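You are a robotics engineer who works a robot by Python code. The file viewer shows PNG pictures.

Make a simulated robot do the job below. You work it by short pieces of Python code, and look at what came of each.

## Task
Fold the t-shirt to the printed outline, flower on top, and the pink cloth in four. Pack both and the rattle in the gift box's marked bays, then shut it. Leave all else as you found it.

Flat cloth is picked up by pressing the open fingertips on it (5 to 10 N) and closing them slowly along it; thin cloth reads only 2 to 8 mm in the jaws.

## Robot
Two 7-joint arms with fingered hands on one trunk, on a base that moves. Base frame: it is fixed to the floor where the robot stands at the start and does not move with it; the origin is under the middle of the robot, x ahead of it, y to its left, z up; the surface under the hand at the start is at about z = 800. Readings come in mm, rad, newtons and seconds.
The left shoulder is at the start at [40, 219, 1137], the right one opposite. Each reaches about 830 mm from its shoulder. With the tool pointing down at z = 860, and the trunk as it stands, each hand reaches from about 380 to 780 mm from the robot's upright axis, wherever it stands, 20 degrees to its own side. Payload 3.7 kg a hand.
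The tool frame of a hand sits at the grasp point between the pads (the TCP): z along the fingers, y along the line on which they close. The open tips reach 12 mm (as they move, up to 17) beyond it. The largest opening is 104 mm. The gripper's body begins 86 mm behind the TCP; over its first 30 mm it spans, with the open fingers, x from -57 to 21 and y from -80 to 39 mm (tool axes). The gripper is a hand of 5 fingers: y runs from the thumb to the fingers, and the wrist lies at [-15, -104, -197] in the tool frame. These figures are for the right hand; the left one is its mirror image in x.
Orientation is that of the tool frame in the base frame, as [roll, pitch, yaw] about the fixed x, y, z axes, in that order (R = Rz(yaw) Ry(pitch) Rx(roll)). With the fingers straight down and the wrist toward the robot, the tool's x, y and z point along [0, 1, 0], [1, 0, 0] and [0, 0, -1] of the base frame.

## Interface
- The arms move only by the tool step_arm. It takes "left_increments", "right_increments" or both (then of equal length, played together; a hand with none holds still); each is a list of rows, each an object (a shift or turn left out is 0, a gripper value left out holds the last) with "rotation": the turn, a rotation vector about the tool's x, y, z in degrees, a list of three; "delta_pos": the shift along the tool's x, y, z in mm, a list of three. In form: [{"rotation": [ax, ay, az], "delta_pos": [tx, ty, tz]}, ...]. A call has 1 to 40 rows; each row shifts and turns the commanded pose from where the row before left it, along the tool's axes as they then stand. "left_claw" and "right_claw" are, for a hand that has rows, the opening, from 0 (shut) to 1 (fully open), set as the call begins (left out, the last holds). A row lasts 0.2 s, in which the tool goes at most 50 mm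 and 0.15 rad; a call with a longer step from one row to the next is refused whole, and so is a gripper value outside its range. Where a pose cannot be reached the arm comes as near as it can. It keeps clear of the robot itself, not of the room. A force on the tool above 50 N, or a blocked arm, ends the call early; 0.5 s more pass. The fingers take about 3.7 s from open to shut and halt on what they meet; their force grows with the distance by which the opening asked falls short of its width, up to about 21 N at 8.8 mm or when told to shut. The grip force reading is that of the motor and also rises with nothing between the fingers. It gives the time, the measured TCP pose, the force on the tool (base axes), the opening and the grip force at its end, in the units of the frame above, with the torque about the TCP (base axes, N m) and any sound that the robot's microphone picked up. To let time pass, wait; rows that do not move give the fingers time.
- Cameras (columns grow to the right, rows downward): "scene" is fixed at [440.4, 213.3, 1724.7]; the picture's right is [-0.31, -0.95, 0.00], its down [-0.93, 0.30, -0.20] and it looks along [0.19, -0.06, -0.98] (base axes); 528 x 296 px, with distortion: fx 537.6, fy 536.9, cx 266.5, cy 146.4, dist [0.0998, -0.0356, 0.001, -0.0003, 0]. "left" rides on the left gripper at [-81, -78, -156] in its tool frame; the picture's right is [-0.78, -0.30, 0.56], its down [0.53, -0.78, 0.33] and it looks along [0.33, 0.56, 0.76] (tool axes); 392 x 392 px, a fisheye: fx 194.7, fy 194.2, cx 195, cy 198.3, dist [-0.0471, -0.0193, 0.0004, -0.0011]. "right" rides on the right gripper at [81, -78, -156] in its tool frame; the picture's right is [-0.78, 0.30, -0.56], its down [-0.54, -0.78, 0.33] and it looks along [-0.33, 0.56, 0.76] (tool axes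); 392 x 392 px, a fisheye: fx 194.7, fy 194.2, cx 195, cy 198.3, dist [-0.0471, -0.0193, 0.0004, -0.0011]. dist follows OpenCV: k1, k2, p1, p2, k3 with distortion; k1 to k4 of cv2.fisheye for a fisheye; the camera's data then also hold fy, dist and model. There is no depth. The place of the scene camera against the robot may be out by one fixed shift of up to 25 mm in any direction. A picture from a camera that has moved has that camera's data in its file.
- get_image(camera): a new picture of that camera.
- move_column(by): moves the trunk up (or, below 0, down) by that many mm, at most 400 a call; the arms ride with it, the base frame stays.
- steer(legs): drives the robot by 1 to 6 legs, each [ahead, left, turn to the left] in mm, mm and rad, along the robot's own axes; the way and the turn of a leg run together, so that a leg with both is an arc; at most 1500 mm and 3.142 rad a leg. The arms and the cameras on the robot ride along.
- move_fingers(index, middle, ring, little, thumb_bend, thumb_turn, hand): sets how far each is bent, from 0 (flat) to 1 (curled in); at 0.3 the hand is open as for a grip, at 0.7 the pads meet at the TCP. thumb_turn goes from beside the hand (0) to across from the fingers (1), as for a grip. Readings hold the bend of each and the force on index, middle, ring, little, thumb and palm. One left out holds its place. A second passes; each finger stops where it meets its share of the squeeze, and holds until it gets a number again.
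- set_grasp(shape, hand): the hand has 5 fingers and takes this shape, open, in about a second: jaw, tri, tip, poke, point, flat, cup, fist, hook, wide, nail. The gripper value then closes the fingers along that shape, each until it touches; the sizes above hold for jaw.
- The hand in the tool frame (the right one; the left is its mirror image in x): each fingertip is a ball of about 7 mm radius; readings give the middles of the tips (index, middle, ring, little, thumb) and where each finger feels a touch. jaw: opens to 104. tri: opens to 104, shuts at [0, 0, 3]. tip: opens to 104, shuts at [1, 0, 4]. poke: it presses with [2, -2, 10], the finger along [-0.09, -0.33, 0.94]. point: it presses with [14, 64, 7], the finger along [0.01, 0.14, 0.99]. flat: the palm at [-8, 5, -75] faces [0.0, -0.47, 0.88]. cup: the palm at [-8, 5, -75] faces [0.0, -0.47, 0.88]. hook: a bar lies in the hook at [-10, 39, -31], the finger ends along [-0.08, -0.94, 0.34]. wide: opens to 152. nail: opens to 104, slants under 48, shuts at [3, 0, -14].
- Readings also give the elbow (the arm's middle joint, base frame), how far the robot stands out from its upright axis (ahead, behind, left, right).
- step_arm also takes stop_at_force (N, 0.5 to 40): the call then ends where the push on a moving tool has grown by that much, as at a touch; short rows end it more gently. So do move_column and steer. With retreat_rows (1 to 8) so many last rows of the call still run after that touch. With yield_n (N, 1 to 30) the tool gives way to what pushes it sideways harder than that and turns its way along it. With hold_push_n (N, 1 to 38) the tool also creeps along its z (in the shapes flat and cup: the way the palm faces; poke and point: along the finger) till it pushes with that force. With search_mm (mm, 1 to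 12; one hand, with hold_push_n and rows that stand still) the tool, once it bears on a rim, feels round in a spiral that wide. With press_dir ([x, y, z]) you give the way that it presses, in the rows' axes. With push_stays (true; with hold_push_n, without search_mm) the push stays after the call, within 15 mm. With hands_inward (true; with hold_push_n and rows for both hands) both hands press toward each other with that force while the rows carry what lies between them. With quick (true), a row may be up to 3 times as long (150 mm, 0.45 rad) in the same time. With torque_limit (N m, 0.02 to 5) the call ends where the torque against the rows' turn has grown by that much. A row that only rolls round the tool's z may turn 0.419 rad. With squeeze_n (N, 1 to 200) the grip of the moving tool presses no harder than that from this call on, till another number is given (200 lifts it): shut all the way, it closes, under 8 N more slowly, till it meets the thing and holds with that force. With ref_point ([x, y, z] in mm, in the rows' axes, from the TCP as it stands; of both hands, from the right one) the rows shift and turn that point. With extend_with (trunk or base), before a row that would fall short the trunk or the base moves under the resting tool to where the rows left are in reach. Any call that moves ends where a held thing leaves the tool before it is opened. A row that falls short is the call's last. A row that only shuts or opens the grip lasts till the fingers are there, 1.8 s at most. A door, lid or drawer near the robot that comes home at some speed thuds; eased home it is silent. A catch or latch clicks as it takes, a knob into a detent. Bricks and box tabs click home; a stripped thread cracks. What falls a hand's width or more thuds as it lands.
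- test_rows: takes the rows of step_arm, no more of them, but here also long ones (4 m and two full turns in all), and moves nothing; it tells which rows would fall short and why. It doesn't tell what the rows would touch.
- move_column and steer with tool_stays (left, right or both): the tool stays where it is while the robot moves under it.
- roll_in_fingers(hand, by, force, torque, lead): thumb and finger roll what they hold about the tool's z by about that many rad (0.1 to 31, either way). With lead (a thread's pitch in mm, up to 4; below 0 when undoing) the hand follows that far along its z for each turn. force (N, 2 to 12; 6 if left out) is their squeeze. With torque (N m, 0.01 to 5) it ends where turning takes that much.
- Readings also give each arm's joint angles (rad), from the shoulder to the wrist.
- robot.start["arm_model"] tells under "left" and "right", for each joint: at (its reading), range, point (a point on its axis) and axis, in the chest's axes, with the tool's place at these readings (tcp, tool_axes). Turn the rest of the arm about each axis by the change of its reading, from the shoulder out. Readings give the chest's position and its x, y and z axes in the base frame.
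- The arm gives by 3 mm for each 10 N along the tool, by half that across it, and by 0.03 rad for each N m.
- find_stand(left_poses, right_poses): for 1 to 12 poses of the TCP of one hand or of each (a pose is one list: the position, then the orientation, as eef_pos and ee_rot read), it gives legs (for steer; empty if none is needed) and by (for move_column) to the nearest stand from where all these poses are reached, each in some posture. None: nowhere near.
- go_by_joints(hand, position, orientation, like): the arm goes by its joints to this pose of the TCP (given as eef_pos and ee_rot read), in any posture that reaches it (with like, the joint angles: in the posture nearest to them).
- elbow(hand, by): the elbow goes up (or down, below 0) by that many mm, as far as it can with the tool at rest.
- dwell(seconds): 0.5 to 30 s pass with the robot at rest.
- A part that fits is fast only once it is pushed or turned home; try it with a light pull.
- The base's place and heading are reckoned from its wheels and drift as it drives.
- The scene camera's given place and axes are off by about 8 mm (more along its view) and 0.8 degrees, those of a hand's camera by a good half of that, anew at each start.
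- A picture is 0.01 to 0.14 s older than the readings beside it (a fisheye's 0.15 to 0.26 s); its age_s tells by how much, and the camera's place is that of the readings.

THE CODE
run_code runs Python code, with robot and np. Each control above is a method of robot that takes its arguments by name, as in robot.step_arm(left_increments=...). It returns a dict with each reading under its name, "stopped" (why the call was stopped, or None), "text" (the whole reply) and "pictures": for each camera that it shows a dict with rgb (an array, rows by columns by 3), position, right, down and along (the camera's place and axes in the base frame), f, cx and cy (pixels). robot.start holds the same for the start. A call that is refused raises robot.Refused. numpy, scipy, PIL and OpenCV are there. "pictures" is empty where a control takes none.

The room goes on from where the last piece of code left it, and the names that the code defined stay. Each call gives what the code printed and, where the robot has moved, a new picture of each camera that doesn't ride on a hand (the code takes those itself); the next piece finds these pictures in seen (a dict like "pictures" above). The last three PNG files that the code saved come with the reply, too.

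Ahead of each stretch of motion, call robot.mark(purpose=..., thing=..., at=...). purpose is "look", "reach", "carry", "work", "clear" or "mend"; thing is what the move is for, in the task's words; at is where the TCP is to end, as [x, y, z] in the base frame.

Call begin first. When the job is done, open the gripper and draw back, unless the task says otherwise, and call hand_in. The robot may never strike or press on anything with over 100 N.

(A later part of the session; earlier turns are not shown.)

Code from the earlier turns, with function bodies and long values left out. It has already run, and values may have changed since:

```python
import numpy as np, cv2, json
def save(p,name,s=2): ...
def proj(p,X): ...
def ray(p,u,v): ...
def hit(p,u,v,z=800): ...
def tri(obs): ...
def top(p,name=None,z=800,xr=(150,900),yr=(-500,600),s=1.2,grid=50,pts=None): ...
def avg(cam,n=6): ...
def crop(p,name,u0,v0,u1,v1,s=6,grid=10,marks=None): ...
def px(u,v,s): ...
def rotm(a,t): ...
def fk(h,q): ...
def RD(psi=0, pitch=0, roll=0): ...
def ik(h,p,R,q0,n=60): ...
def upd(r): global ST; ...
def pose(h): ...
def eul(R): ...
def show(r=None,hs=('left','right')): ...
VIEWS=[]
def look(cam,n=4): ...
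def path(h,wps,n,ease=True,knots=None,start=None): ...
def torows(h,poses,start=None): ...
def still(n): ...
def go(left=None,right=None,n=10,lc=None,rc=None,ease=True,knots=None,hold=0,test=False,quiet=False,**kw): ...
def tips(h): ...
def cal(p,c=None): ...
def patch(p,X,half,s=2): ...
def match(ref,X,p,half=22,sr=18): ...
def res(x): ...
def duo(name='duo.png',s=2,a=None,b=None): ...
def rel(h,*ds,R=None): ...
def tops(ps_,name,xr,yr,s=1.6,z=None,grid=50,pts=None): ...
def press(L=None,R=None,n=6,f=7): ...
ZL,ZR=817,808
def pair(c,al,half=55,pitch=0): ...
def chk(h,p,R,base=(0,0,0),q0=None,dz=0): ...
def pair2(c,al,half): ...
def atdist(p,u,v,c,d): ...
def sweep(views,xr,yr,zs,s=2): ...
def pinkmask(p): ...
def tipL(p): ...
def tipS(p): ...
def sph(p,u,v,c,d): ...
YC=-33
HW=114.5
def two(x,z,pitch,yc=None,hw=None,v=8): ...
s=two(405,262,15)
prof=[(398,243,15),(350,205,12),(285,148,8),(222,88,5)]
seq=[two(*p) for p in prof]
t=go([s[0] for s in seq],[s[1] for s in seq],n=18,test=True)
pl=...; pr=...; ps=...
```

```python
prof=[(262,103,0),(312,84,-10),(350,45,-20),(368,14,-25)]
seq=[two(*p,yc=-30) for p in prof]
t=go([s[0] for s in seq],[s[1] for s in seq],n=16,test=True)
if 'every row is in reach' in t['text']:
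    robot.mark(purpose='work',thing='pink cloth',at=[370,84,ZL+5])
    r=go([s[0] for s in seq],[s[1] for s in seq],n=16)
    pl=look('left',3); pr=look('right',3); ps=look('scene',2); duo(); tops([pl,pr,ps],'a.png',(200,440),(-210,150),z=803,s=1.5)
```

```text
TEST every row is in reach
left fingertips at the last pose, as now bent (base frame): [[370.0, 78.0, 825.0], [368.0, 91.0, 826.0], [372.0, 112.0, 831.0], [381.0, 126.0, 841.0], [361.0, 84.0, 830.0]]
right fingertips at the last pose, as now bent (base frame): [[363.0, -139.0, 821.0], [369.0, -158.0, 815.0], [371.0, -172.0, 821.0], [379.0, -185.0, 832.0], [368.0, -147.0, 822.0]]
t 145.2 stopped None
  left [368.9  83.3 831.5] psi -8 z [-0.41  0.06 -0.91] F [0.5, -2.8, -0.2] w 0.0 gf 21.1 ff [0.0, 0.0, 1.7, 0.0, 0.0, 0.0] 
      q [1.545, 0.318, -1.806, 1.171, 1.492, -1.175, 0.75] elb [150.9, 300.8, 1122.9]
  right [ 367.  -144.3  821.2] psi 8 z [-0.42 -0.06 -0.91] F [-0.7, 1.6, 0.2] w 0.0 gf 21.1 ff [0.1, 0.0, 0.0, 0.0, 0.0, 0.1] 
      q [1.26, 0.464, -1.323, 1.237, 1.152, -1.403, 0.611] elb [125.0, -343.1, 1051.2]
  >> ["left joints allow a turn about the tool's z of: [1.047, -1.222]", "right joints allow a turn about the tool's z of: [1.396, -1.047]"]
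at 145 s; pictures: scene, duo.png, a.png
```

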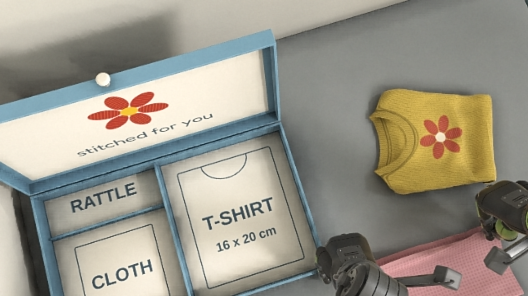

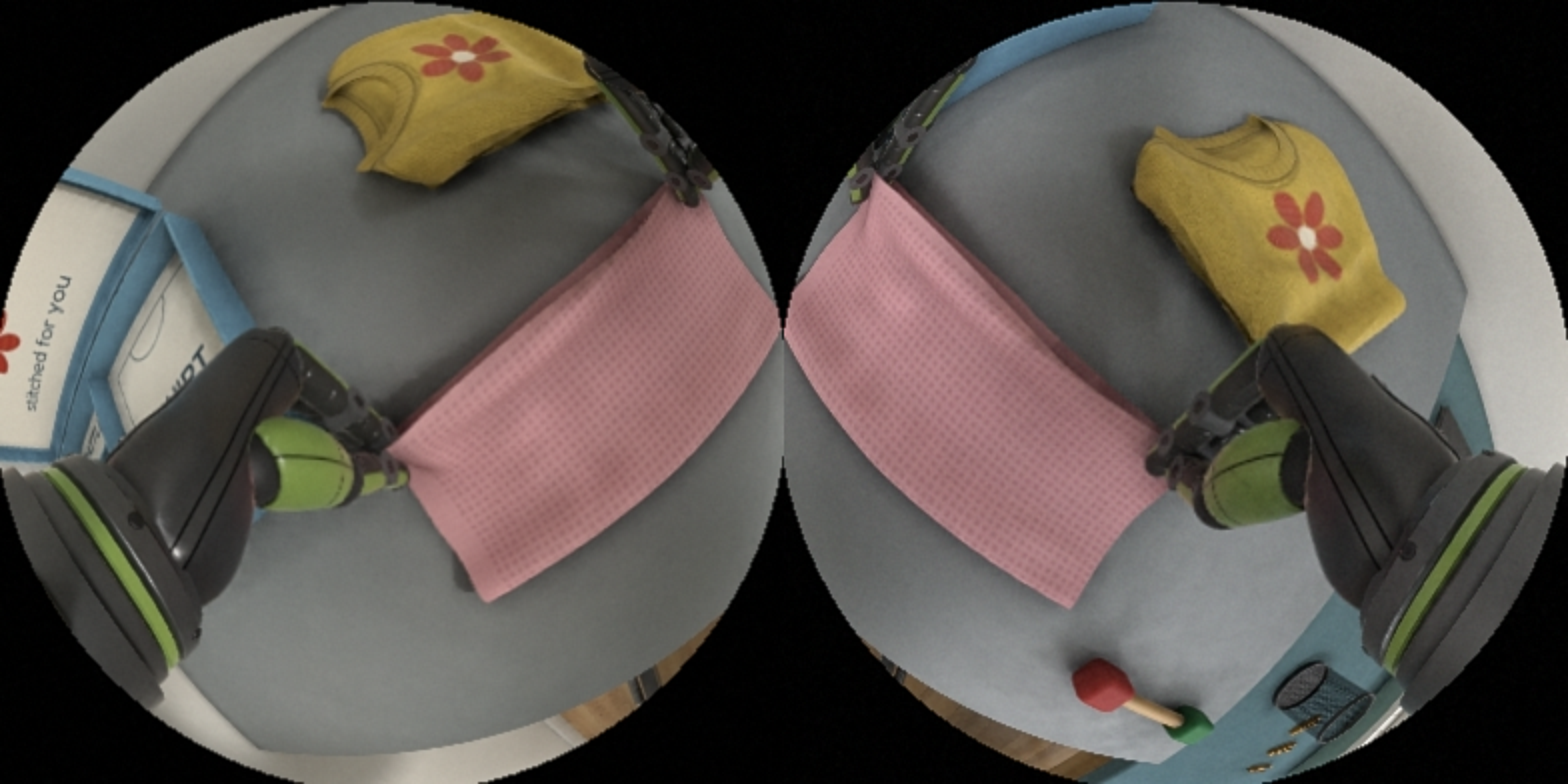

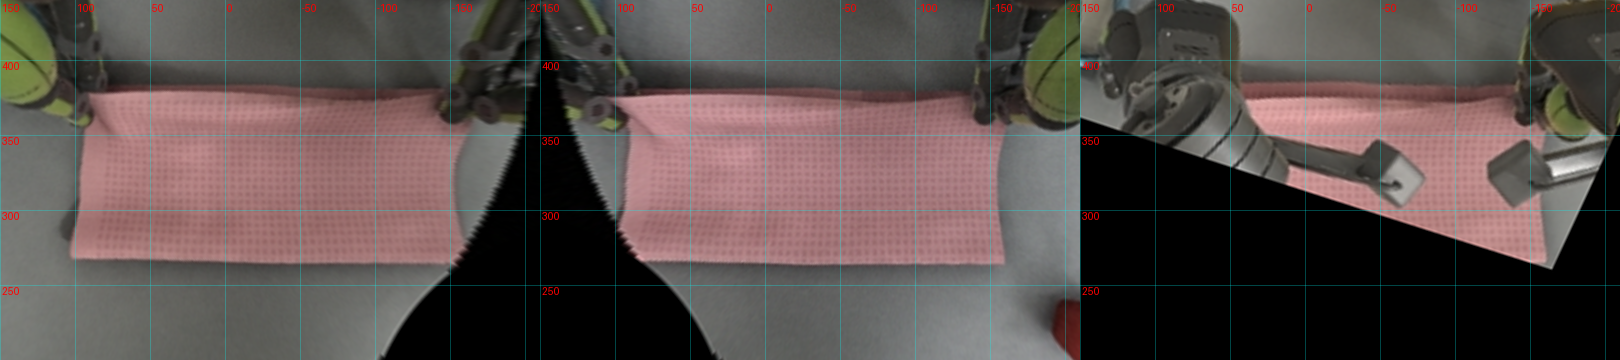

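```python
robot.mark(purpose='work',thing='pink cloth',at=[371,82,823])
Lw=[((367,81,832),RD(4,-5)),((371,82,823),RD(14,3))]; Rw=[((369,-144.5,818),RD(8,-25)),((372,-144,813),RD(8,-25))]
r=go(Lw,Rw,n=6,knots=[0,1,1.6],stop_at_force=6)
pl=look('left',3); pr=look('right',3); ps=look('scene',2); duo(); tops([pl,pr,ps],'a.png',(200,440),(-210,150),z=803,s=1.5)
```

```text
t 146.9 stopped None
  left [370.2  83.1 822.8] psi 14 z [ 0.04  0.01 -1.  ] F [0.3, -1.8, 0.0] w 0.0 gf 9.1 ff [0.1, 0.0, 0.0, 0.0, 0.0, 0.1] 
      q [1.566, 0.377, -1.955, 1.611, 0.805, -1.225, 1.763] elb [146.0, 319.9, 1127.1]
  right [ 372.6 -144.   812.8] psi 8 z [-0.42 -0.06 -0.9 ] F [-0.7, 2.4, 0.0] w 0.0 gf 20.5 ff [0.1, 0.0, 0.1, 0.0, 0.0, 0.0] 
      q [1.251, 0.442, -1.325, 1.187, 1.148, -1.382, 0.585] elb [127.0, -337.0, 1048.1]
  >> ["left joints allow a turn about the tool's z of: [0.873, -1.745]", "right joints allow a turn about the tool's z of: [1.396, -1.047]"]
at 147 s; pictures: scene, duo.png, a.png
```

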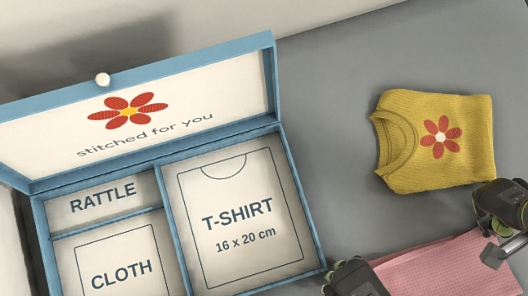

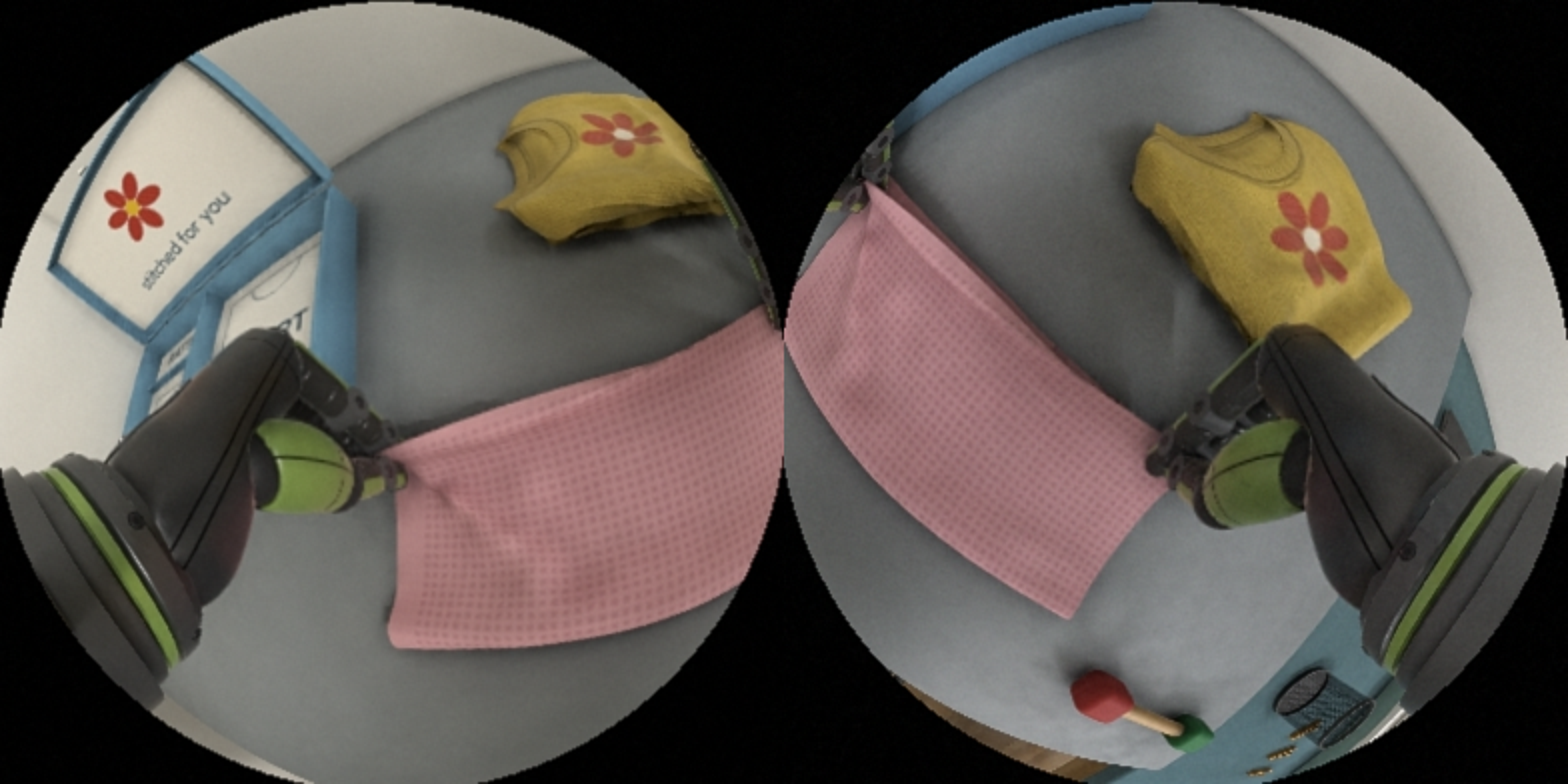

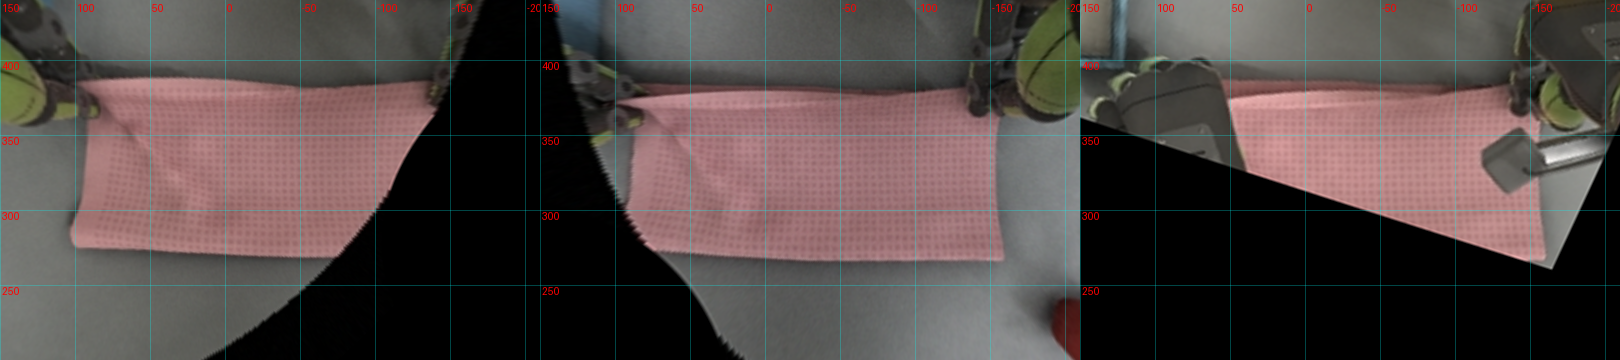

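```python
robot.mark(purpose='clear',thing='pink cloth',at=[368,78,870])
r=go(rel('left',(0,0,2),(1,-1,9),(0,-3,24)),rel('right',(1,0,2),(4,0,8),(6,0,22)),n=5,lc=0.2,rc=0.2,ease=False,knots=[0,1.5,3.5,5],quiet=True)
robot.mark(purpose='reach',thing='pink cloth',at=[277,-30,820])
Lw=[((355,75,885),RD(0,0)),((305,55,915),RD(-45))]; Rw=[((378,-143,876),RD(15,-15)),((365,-125,907),RD(45))]
r=go(Lw,Rw,n=10,lc=0.4,rc=0.4)
pl=look('left',3); pr=look('right',3); ps=look('scene',2); duo(); tops([pl,pr,ps],'a.png',(200,440),(-210,150),z=801,s=1.5)
```

```text
>> ["left joints allow a turn about the tool's z of: [0.873, -1.745]", "right joints allow a turn about the tool's z of: [1.396, -1.047]"]
t 151.0 stopped None
  left [305.7  56.1 914.9] psi -45 z [ 0. -0. -1.] F [0.3, 0.3, -0.1] w 39.8 gf 0.2 ff [0.0, 0.0, 0.1, 0.0, 0.0, 0.0] 
      q [1.778, 0.635, -1.913, 1.836, 1.339, -0.731, 0.555] elb [105.9, 393.0, 1184.0]
  right [ 365.7 -124.8  906.7] psi 45 z [-0.  0. -1.] F [-0.1, 0.3, 0.0] w 40.1 gf 0.1 ff [0.1, 0.0, 0.0, 0.0, 0.0, 0.0] 
      q [1.236, 0.698, -1.173, 1.592, 1.293, -1.098, 0.04] elb [89.0, -408.1, 1059.0]
  >> ["left joints allow a turn about the tool's z of: [2.967, -2.793]", "right joints allow a turn about the tool's z of: [2.967, -1.571]"]
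at 151 s; pictures: scene, duo.png, a.png
```

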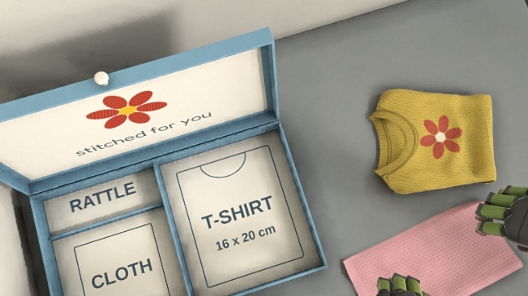

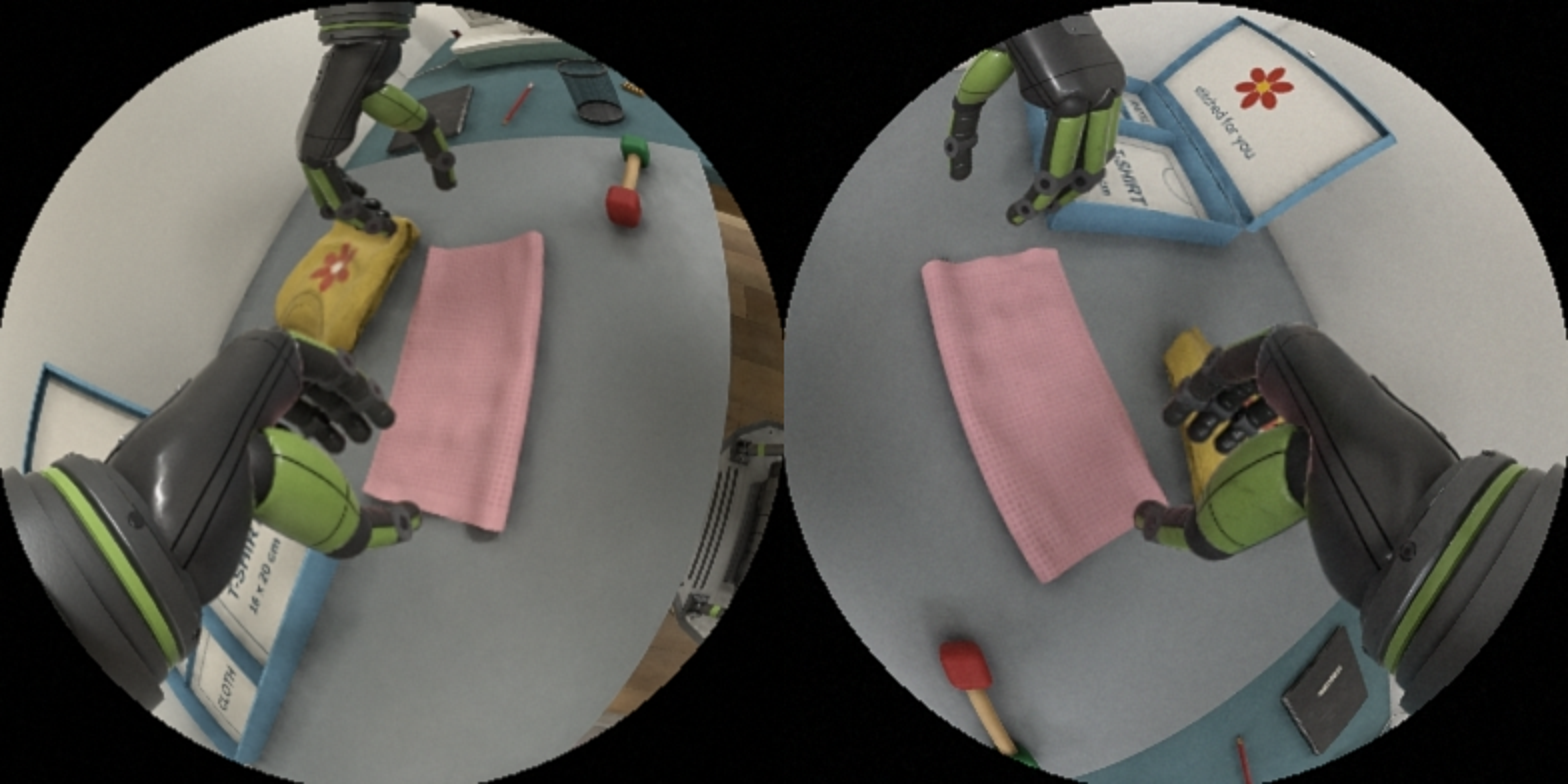

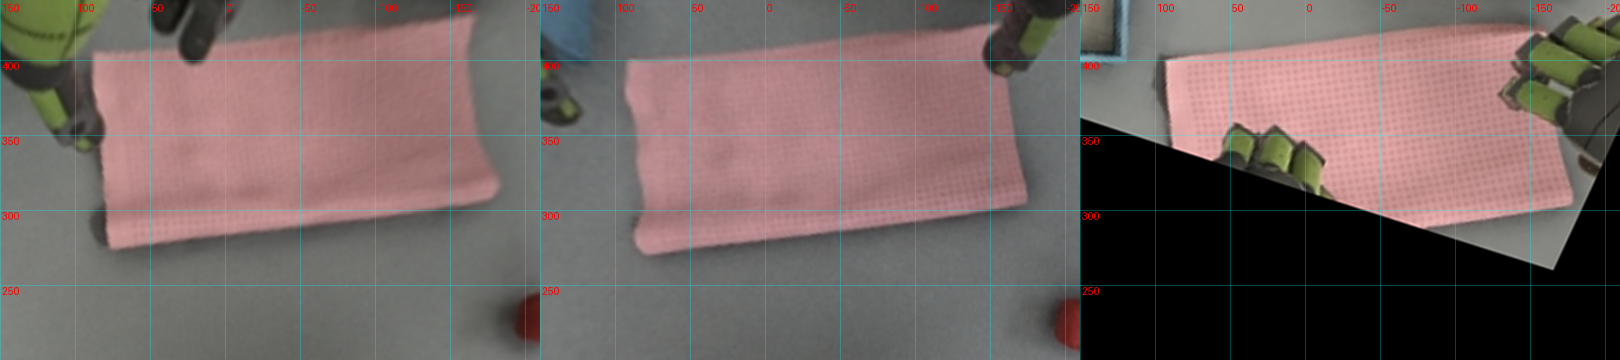

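```python
pl=look('left',6); pr=look('right',6)
crop(pl,'a.png',165,105,290,280,s=6); crop(pr,'b.png',55,110,200,300,s=6)
A,B,S_=cal(pl),cal(pr),cal(look('scene',4))
cs={'farL':[(A,182,246),(B,136,123.5),(S_,344,261.5)],'nearL':[(A,251.5,265.5),(B,69.5,133)],'nearR':[(A,269.5,116.5),(B,131,291.5),(S_,520,263)],'farR':[(A,214.5,123.5)]}
for k,o in cs.items():
    print(k, tri(o) if len(o)>1 else hit(*o[0],z=802))
print('box corner now',hit(S_,326.5,266,z=845),'before',hit(cal(VIEWS[6]),330.3,269,z=845))
```

```text
farL (array([398.90265526,  90.18502069, 804.12237037]), [array([-0.3,  0.9]), array([-0.2,  0.1]), array([ 0.8, -0.6])])
nearL (array([271.8737891 ,  76.44977199, 806.93143948]), [array([-0.4,  0. ]), array([-0.3,  0.2])])
nearR (array([ 308.69161748, -175.08949965,  803.77632676]), [array([0.2, 0.5]), array([ 0.8, -0.3]), array([0.8, 0.4])])
farR [ 429.19781153 -163.01495976  802.        ]
box corner now [402.80525568 125.08110508 845.        ] before [396.71992388 121.04748683 845.        ]
at 151 s; pictures: a.png, b.png
```

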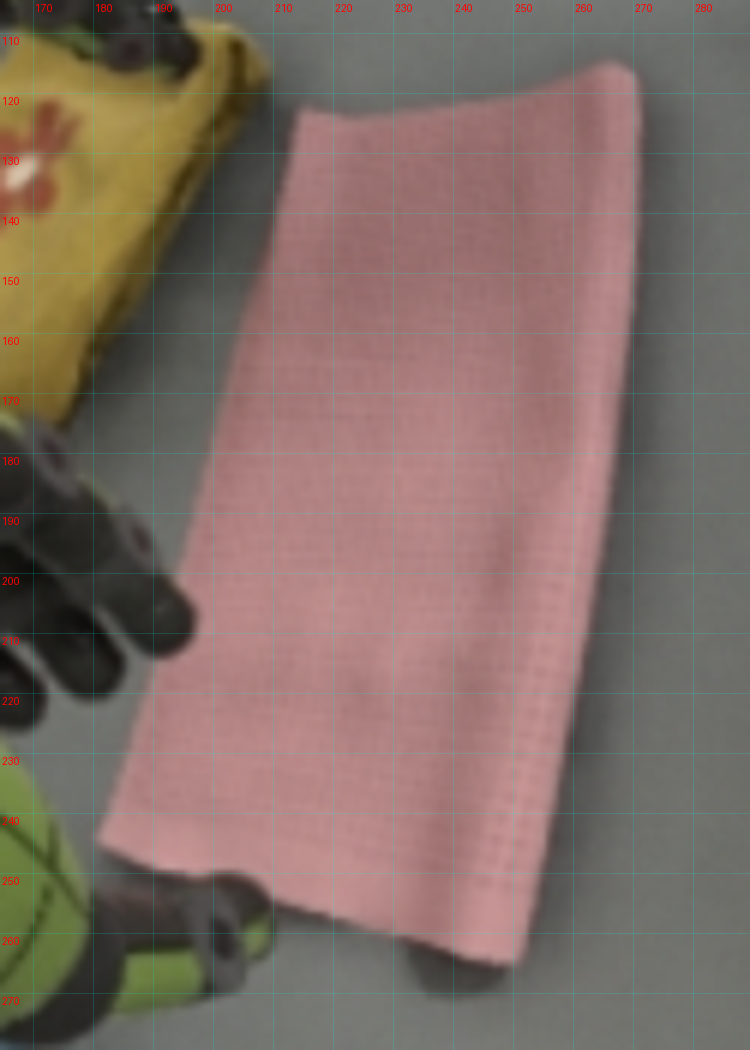

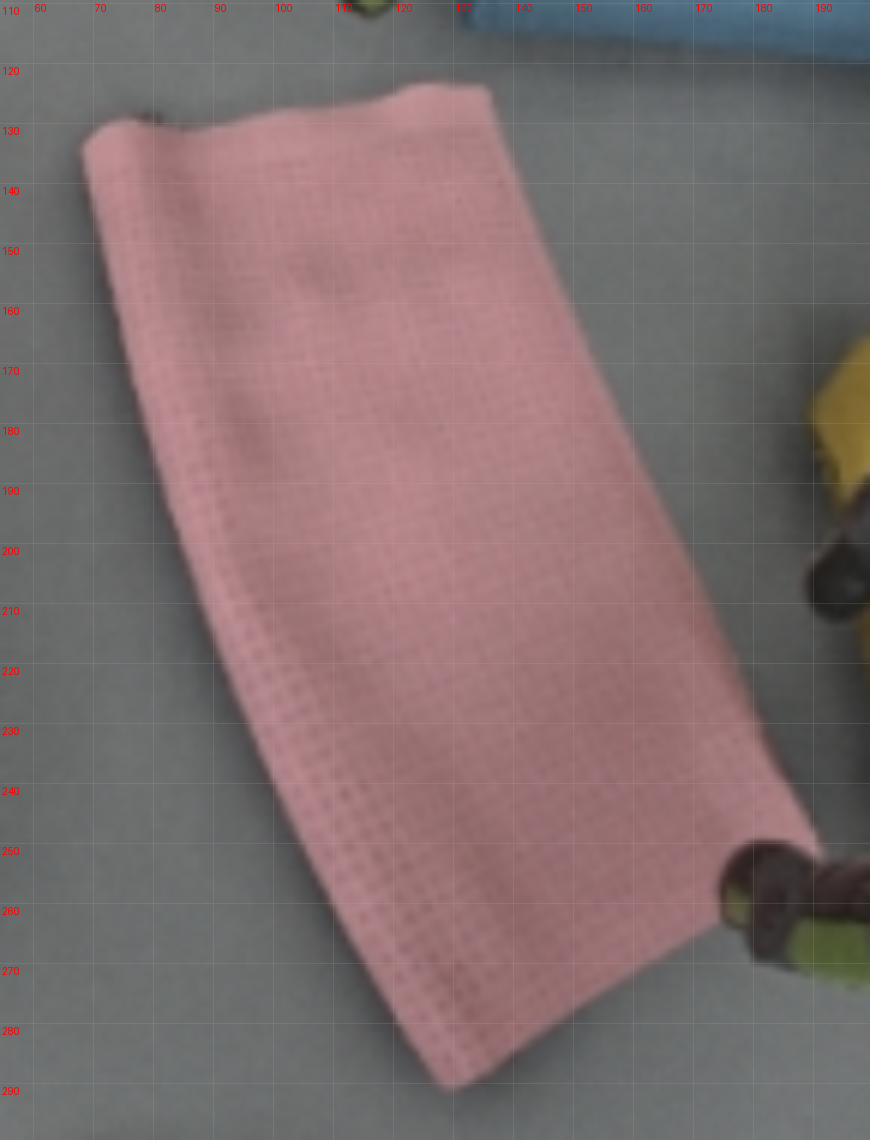

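```python
robot.mark(purpose='reach',thing='pink cloth',at=[305,-48,820])
r=upd(robot.steer(legs=[[180,0,0]],tool_stays='both')); show(r); print(r['robot x, y, heading'],r['stands out'])
BASE=tuple(r['robot x, y, heading'])
pl=look('left',3); pr=look('right',3); tops([pl,pr],'a.png',(200,480),(-230,150),z=803,s=2,pts=[(399,90),(272,76),(308,-175),(427,-162)])
```

```text
t 155.3 stopped None
  left [304.1  55.  915.3] psi -45 z [ 0. -0. -1.] F [0.1, 0.1, -0.1] w 39.8 gf 0.2 ff [0.1, 0.1, 0.0, 0.1, 0.0, 0.0] 
      q [1.768, 0.763, -1.885, 2.505, 0.902, -1.023, 1.175] elb [262.0, 425.1, 1178.0]
  right [ 364.1 -125.8  906.9] psi 45 z [ 0.    0.01 -1.  ] F [-0.1, 0.4, -0.1] w 40.1 gf 0.1 ff [0.1, 0.0, 0.0, 0.0, 0.0, 0.0] 
      q [1.103, 1.023, -1.169, 2.335, 1.091, -1.148, 0.51] elb [189.0, -480.1, 1061.9]
[-19.6, 0.9, 0.0] [450.0, 360.0, 500.0, 550.0]
at 155 s; pictures: scene, a.png
```

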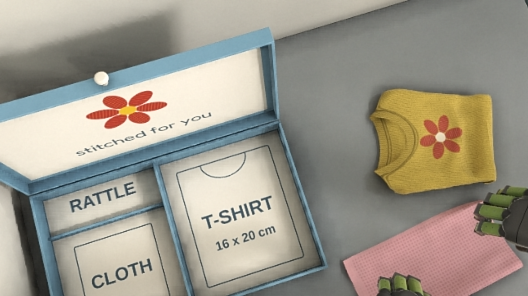

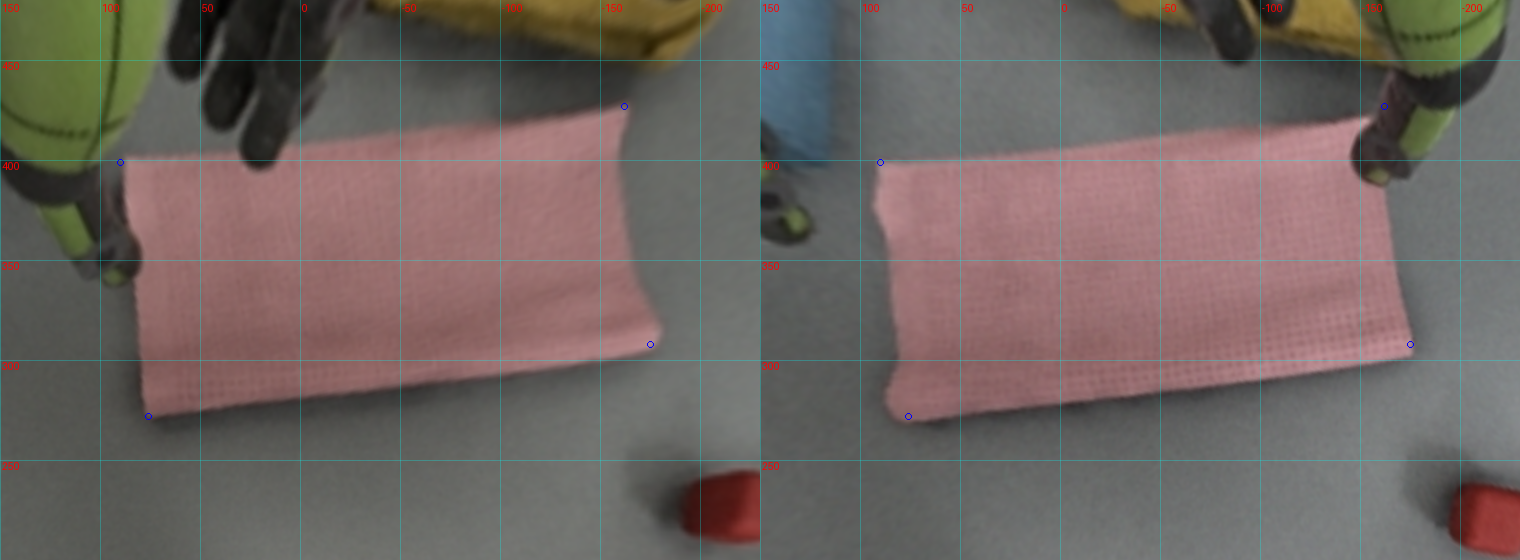

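```python
def pairc(c,al,half=47,z=0):
    u=np.array([np.cos(np.radians(al)),np.sin(np.radians(al)),0]); c=np.array([c[0],c[1],0.])
    return (c-half*u+[0,0,ZL+z],RD(-90+al,0,6)),(c+half*u+[0,0,ZR+z],RD(90+al,0,4))
c0=(349.5,-43)
s1=pairc(c0,6.5,50,45); s2=pairc(c0,6.5,47,10)
Lw=[((298,-10,892),RD(-72,0,4)),s1[0],s2[0]]; Rw=[((395,-75,883),RD(82,0,3)),s1[1],s2[1]]
seq=[pairc(c0,6.5,47,135),pairc((345,-95),3,47,135),pairc((335,45),0,47,8)]
a={'left_increments':torows('left',[(np.array(p,float),R) for p,R in Lw]+[s[0] for s in seq]),'right_increments':torows('right',[(np.array(p,float),R) for p,R in Rw]+[s[1] for s in seq])}
t=robot.test_rows(**a); print(t['text'])
if 'every row is in reach' in t['text']:
    r=go(Lw,Rw,n=13,knots=[0,2,3,4])
    r=go(rel('left',(0,0,-4)),rel('right',(0,0,-4)),n=1,hold=4,ease=False,hold_push_n=8)
    pl=look('left',2); pr=look('right',2); duo()
```

```text
every row is in reach
left fingertips at the last pose, as now bent (base frame): [[283.0, 18.0, 820.0], [300.0, 17.0, 822.0], [316.0, 17.0, 828.0], [330.0, 14.0, 841.0], [289.0, 73.0, 822.0]]
right fingertips at the last pose, as now bent (base frame): [[376.0, 73.0, 812.0], [393.0, 73.0, 811.0], [410.0, 73.0, 814.0], [426.0, 75.0, 825.0], [382.0, 17.0, 813.0]]
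t 158.2 stopped None
  left [303.  -48.6 827. ] psi -84 z [ 0.1   0.01 -0.99] F [0.0, 0.2, 0.7] w 39.8 gf 0.1 ff [0.0, 0.0, 0.0, 0.0, 0.0, 0.0] 
      q [1.604, 0.389, -2.012, 2.147, 0.881, -0.653, 0.595] elb [323.9, 323.9, 1137.0]
  right [395.9 -36.9 818. ] psi 96 z [-0.07 -0.01 -1.  ] F [-0.2, 0.4, 0.0] w 40.1 gf 0.0 ff [0.0, 0.0, 0.0, 0.1, 0.1, 0.0] 
      q [1.079, 0.592, -1.288, 1.691, 1.63, -1.141, -0.717] elb [268.1, -380.0, 1010.9]
  >> ["left joints allow a turn about the tool's z of: [0.175, -2.269]", "right joints allow a turn about the tool's z of: [1.745, -2.443]"]
t 159.4 stopped None
  left [303.1 -49.2 814.1] psi -84 z [ 0.1   0.01 -0.99] F [-0.9, 0.8, 8.8] w 40.1 gf 0.0 ff [0.1, 0.0, 0.0, 0.1, 0.0, 0.0] 
      q [1.562, 0.389, -2.021, 2.122, 0.843, -0.641, 0.592] elb [323.9, 323.1, 1125.2]
  right [395.4 -36.6 808.5] psi 96 z [-0.06 -0.   -1.  ] F [-0.1, 0.1, 7.2] w 41.1 gf 0.2 ff [0.1, 0.0, 0.0, 0.0, 0.0, 0.0] 
      q [1.059, 0.588, -1.29, 1.677, 1.621, -1.127, -0.738] elb [266.0, -379.0, 1006.1]
  >> ["left joints allow a turn about the tool's z of: [0.175, -2.269]", "right joints allow a turn about the tool's z of: [1.745, -2.443]"]
at 159 s; pictures: scene, duo.png
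```

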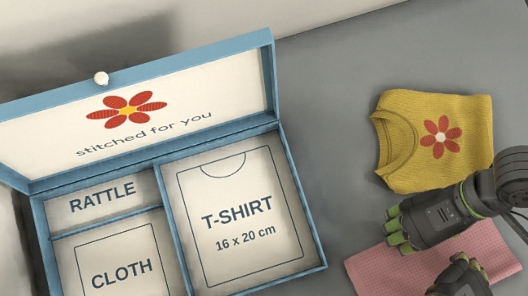

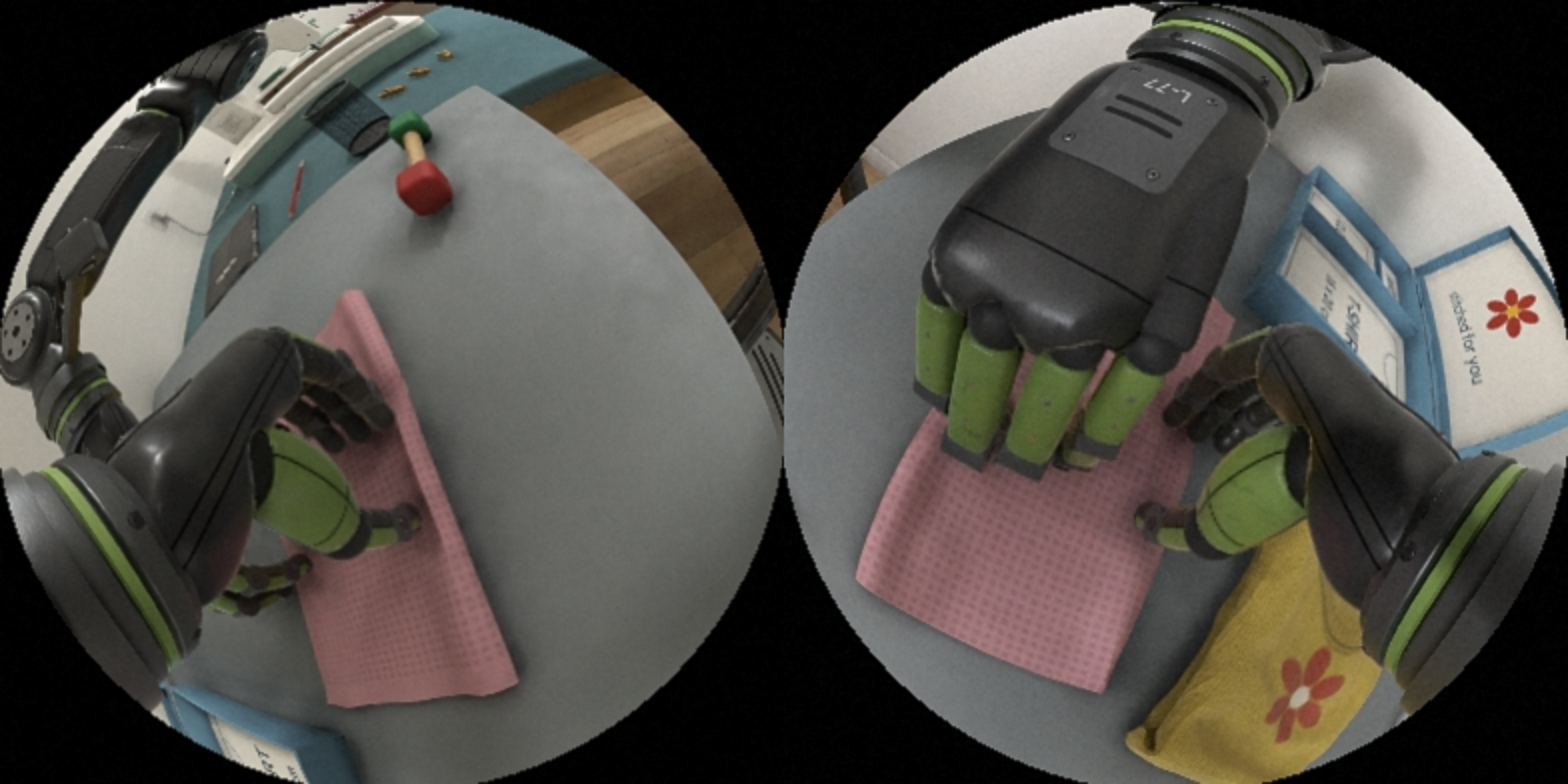

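```python
robot.mark(purpose='work',thing='pink cloth',at=[293,-98,950])
r=go(rel('left',(0,-2,0)),rel('right',(0,2,0)),n=8,ease=False,hold=2,lc=0,rc=0,hold_push_n=8)
seq=[pairc((349,-45),6.5,46.5,22),pairc((345,-70),4,46.5,80),pairc((340,-100),2,46.5,135)]
r=go([s[0] for s in seq],[s[1] for s in seq],n=12)
look('left',2); pl=look('left',3); pr=look('right',3); duo()
```

```text
t 163.7 stopped None
  left [305.1 -49.8 815.2] psi -84 z [ 0.11  0.01 -0.99] F [2.1, 1.3, 8.8] w 0.0 gf 20.9 ff [0.0, 0.0, 0.0, 0.0, 0.0, 0.0] 
      q [1.566, 0.387, -2.019, 2.121, 0.846, -0.642, 0.588] elb [324.0, 323.0, 1126.0]
  right [395.3 -35.4 808.4] psi 96 z [-0.07 -0.01 -1.  ] F [-2.0, 0.4, 7.5] w 0.0 gf 21.4 ff [0.1, 0.0, 0.0, 0.0, 0.0, 0.1] 
      q [1.059, 0.585, -1.292, 1.677, 1.62, -1.129, -0.733] elb [266.8, -378.1, 1006.1]
  >> ["left joints allow a turn about the tool's z of: [0.175, -2.269]", "right joints allow a turn about the tool's z of: [1.745, -2.443]"]
t 166.4 stopped None
  left [ 293.1 -102.7  948.4] psi -88 z [ 0.1   0.01 -0.99] F [2.1, -0.5, -0.8] w 0.0 gf 21.1 ff [0.0, 0.0, 0.0, 0.0, 0.0, 0.1] 
      q [1.894, 0.251, -1.824, 2.1, 1.41, -0.693, 0.412] elb [321.0, 280.0, 1231.1]
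  right [386.6 -98.8 938.5] psi 92 z [-0.07 -0.   -1.  ] F [-2.3, 0.8, 0.0] w 0.0 gf 21.3 ff [0.0, 0.0, 0.0, 0.0, 0.0, 0.0] 
      q [1.225, 0.789, -1.121, 1.873, 1.806, -1.323, -0.578] elb [249.2, -431.2, 1064.2]
  >> ["left joints allow a turn about the tool's z of: [1.745, -2.443]", "right joints allow a turn about the tool's z of: [1.745, -2.618]"]
at 167 s; pictures: scene, duo.png
```

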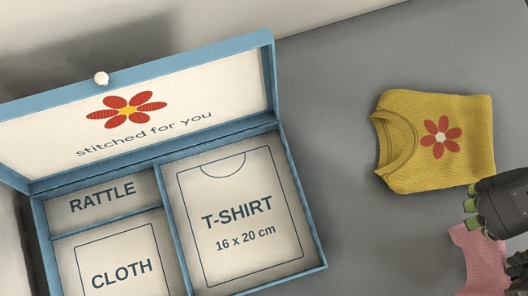

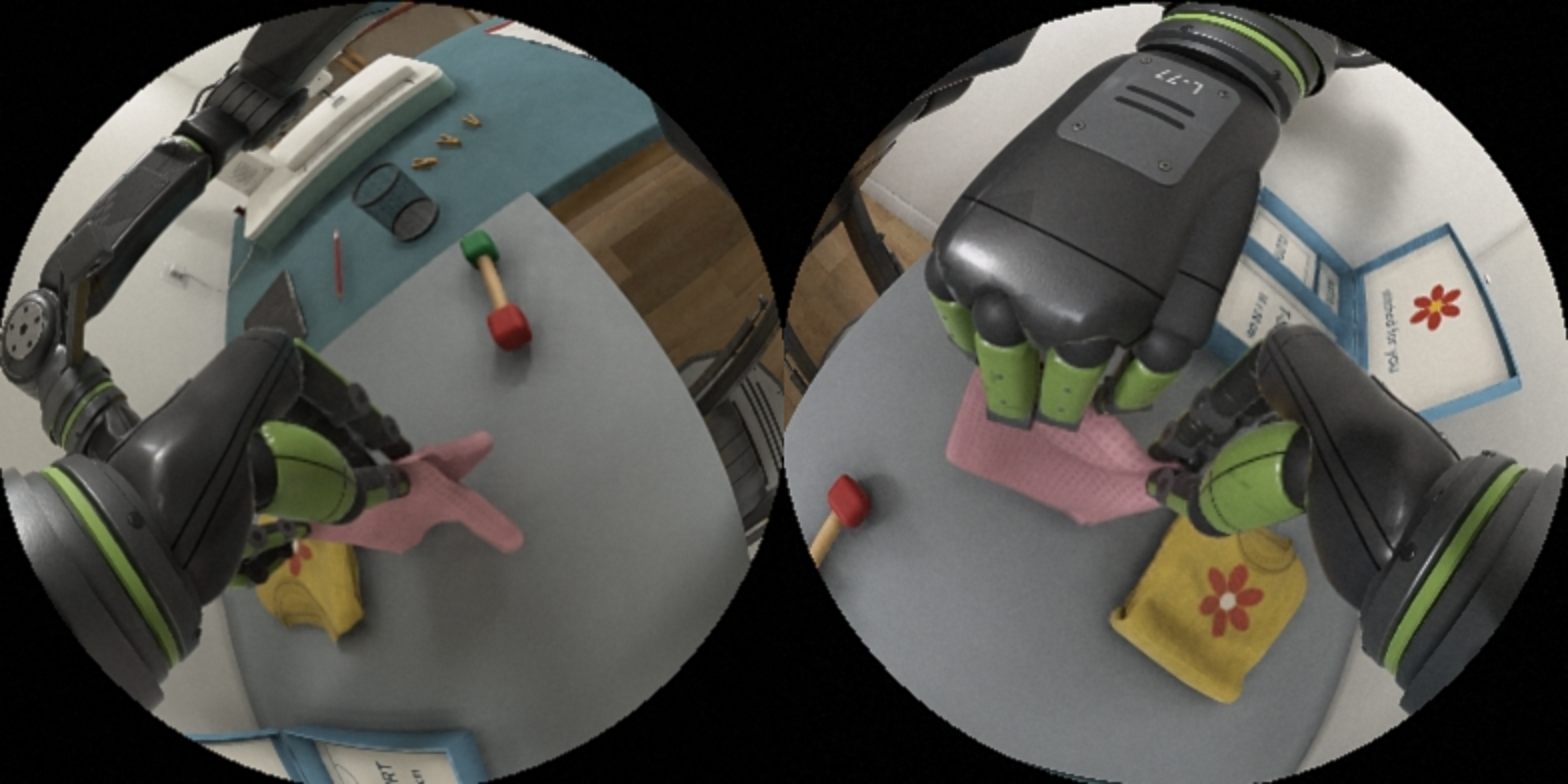

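```python
A,B,S_=cal(pl),cal(pr),cal(look('scene',3))
print(pose('left')[0],pose('right')[0])
for d in (110,120):
    print('+y near',sph(A,257,272,pose('left')[0],d).round(0),'-y near',sph(A,243.5,219,pose('left')[0],d).round(0),'+y far',sph(A,201,276.5,pose('right')[0],d).round(0),'-y far',sph(B,151,262,pose('right')[0],d).round(0))
print(tri([(A,243.5,219),(B,83,229)]),tri([(A,201,276.5),(S_,448,232)]))
crop(pl,'a.png',150,190,290,300,s=7); crop(pr,'b.png',70,170,210,280,s=7)
```

```text
[ 293.1 -102.7  948.4] [386.6 -98.8 938.5]
+y near [284. -50. 852.] -y near [ 276. -129.  843.] +y far [387. -82. 830.] -y far [ 386. -123.  831.]
+y near [289. -51. 840.] -y near [ 280. -133.  833.] +y far [395. -84. 820.] -y far [ 389. -121.  821.]
(array([ 279.51729693, -133.28407874,  832.23522974]), [array([ 0.1, -0.3]), array([ 0.3, -0. ])]) (array([391.33912508, -81.21774611, 823.43903604]), [array([0.6, 0.8]), array([ 1. , -0.5])])
at 168 s; pictures: a.png, b.png
```

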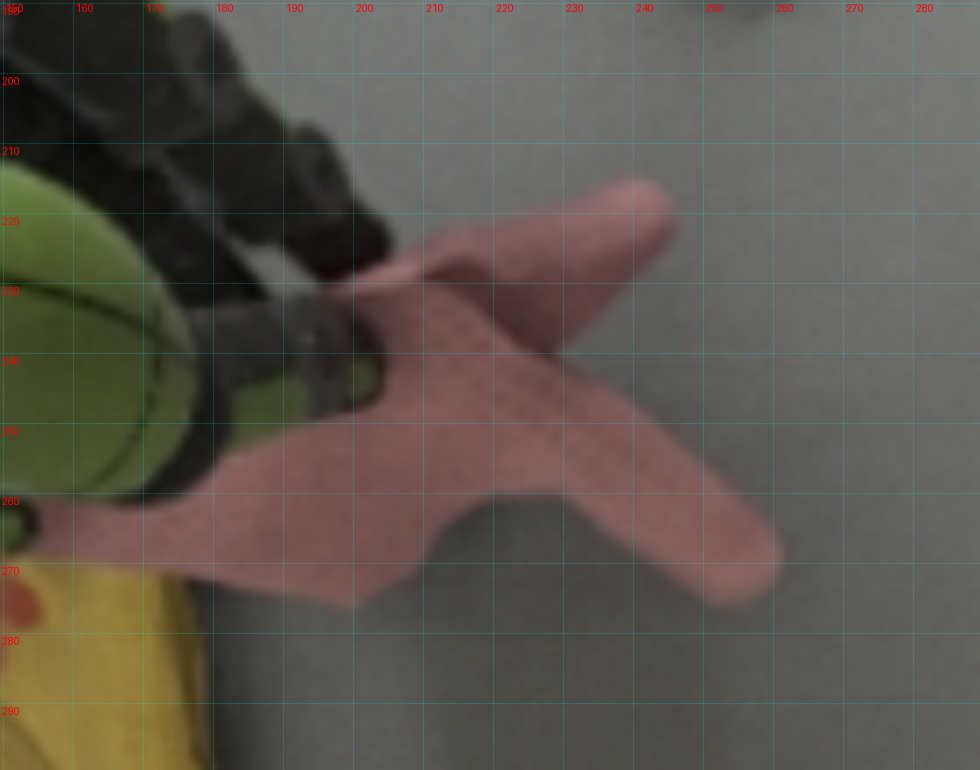

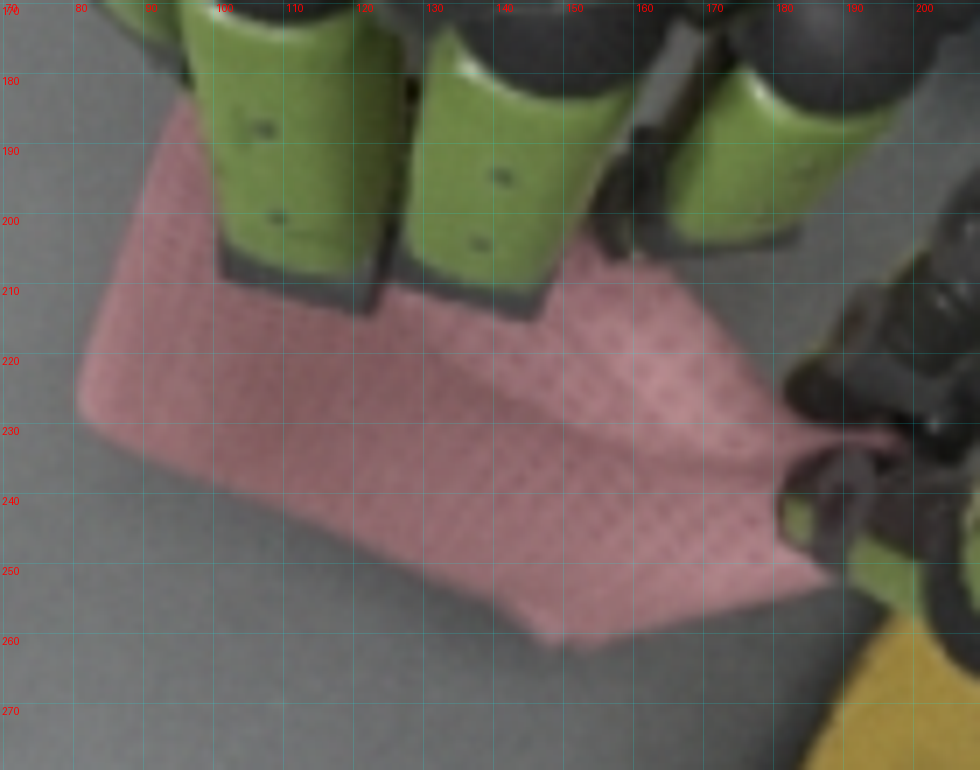

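```python
def pairp(c,z,pt,half=46.5):
    return (np.array([c[0]-half,c[1],ZL+z]),RD(-90,pt,6)),(np.array([c[0]+half,c[1],ZR+z]),RD(90,-pt,4))
seq=[pairp((335,-135),130,22)]
seq2=[pairp((334,-125),108,22),pairp((333,-85),96,22),pairp((332,-40),66,22),pairp((331,0),28,22),pairp((330,22),7,22)]
t=go([s[0] for s in seq+seq2],[s[1] for s in seq+seq2],n=24,test=True)
if 'every row is in reach' in t['text']:
    robot.mark(purpose='work',thing='pink cloth',at=[284,22,824])
    r=go([s[0] for s in seq+seq2[:3]],[s[1] for s in seq+seq2[:3]],n=18,knots=[0,6,9,13,18])
    pl=look('left',3); pr=look('right',3); duo()
```

```text
TEST every row is in reach
left fingertips at the last pose, as now bent (base frame): [[276.0, 15.0, 819.0], [298.0, 17.0, 821.0], [311.0, 23.0, 825.0], [325.0, 27.0, 838.0], [284.0, 29.0, 816.0]]
right fingertips at the last pose, as now bent (base frame): [[371.0, 25.0, 810.0], [387.0, 22.0, 811.0], [405.0, 20.0, 813.0], [421.0, 27.0, 822.0], [377.0, 11.0, 816.0]]
t 172.2 stopped None
  left [285.6 -39.  881.9] psi -90 z [ 0.11 -0.37 -0.92] F [3.4, -1.5, -0.2] w 0.0 gf 20.9 ff [0.1, 0.1, 0.1, 0.1, 0.0, 0.0] 
      q [1.496, 0.714, -1.934, 2.292, 0.75, -0.309, 0.443] elb [274.1, 412.9, 1110.1]
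  right [378.4 -39.2 873.7] psi 90 z [-0.07 -0.37 -0.92] F [-3.3, 1.4, 0.4] w 0.0 gf 21.1 ff [0.0, 0.0, 0.0, 0.0, 0.1, 0.1] 
      q [1.323, 0.452, -1.393, 1.789, 1.489, -1.443, -0.23] elb [310.1, -338.8, 1067.0]
  >> ["left joints allow a turn about the tool's z of: [1.745, -1.571]", "right joints allow a turn about the tool's z of: [1.745, -2.618]"]
at 172 s; pictures: scene, duo.png
```

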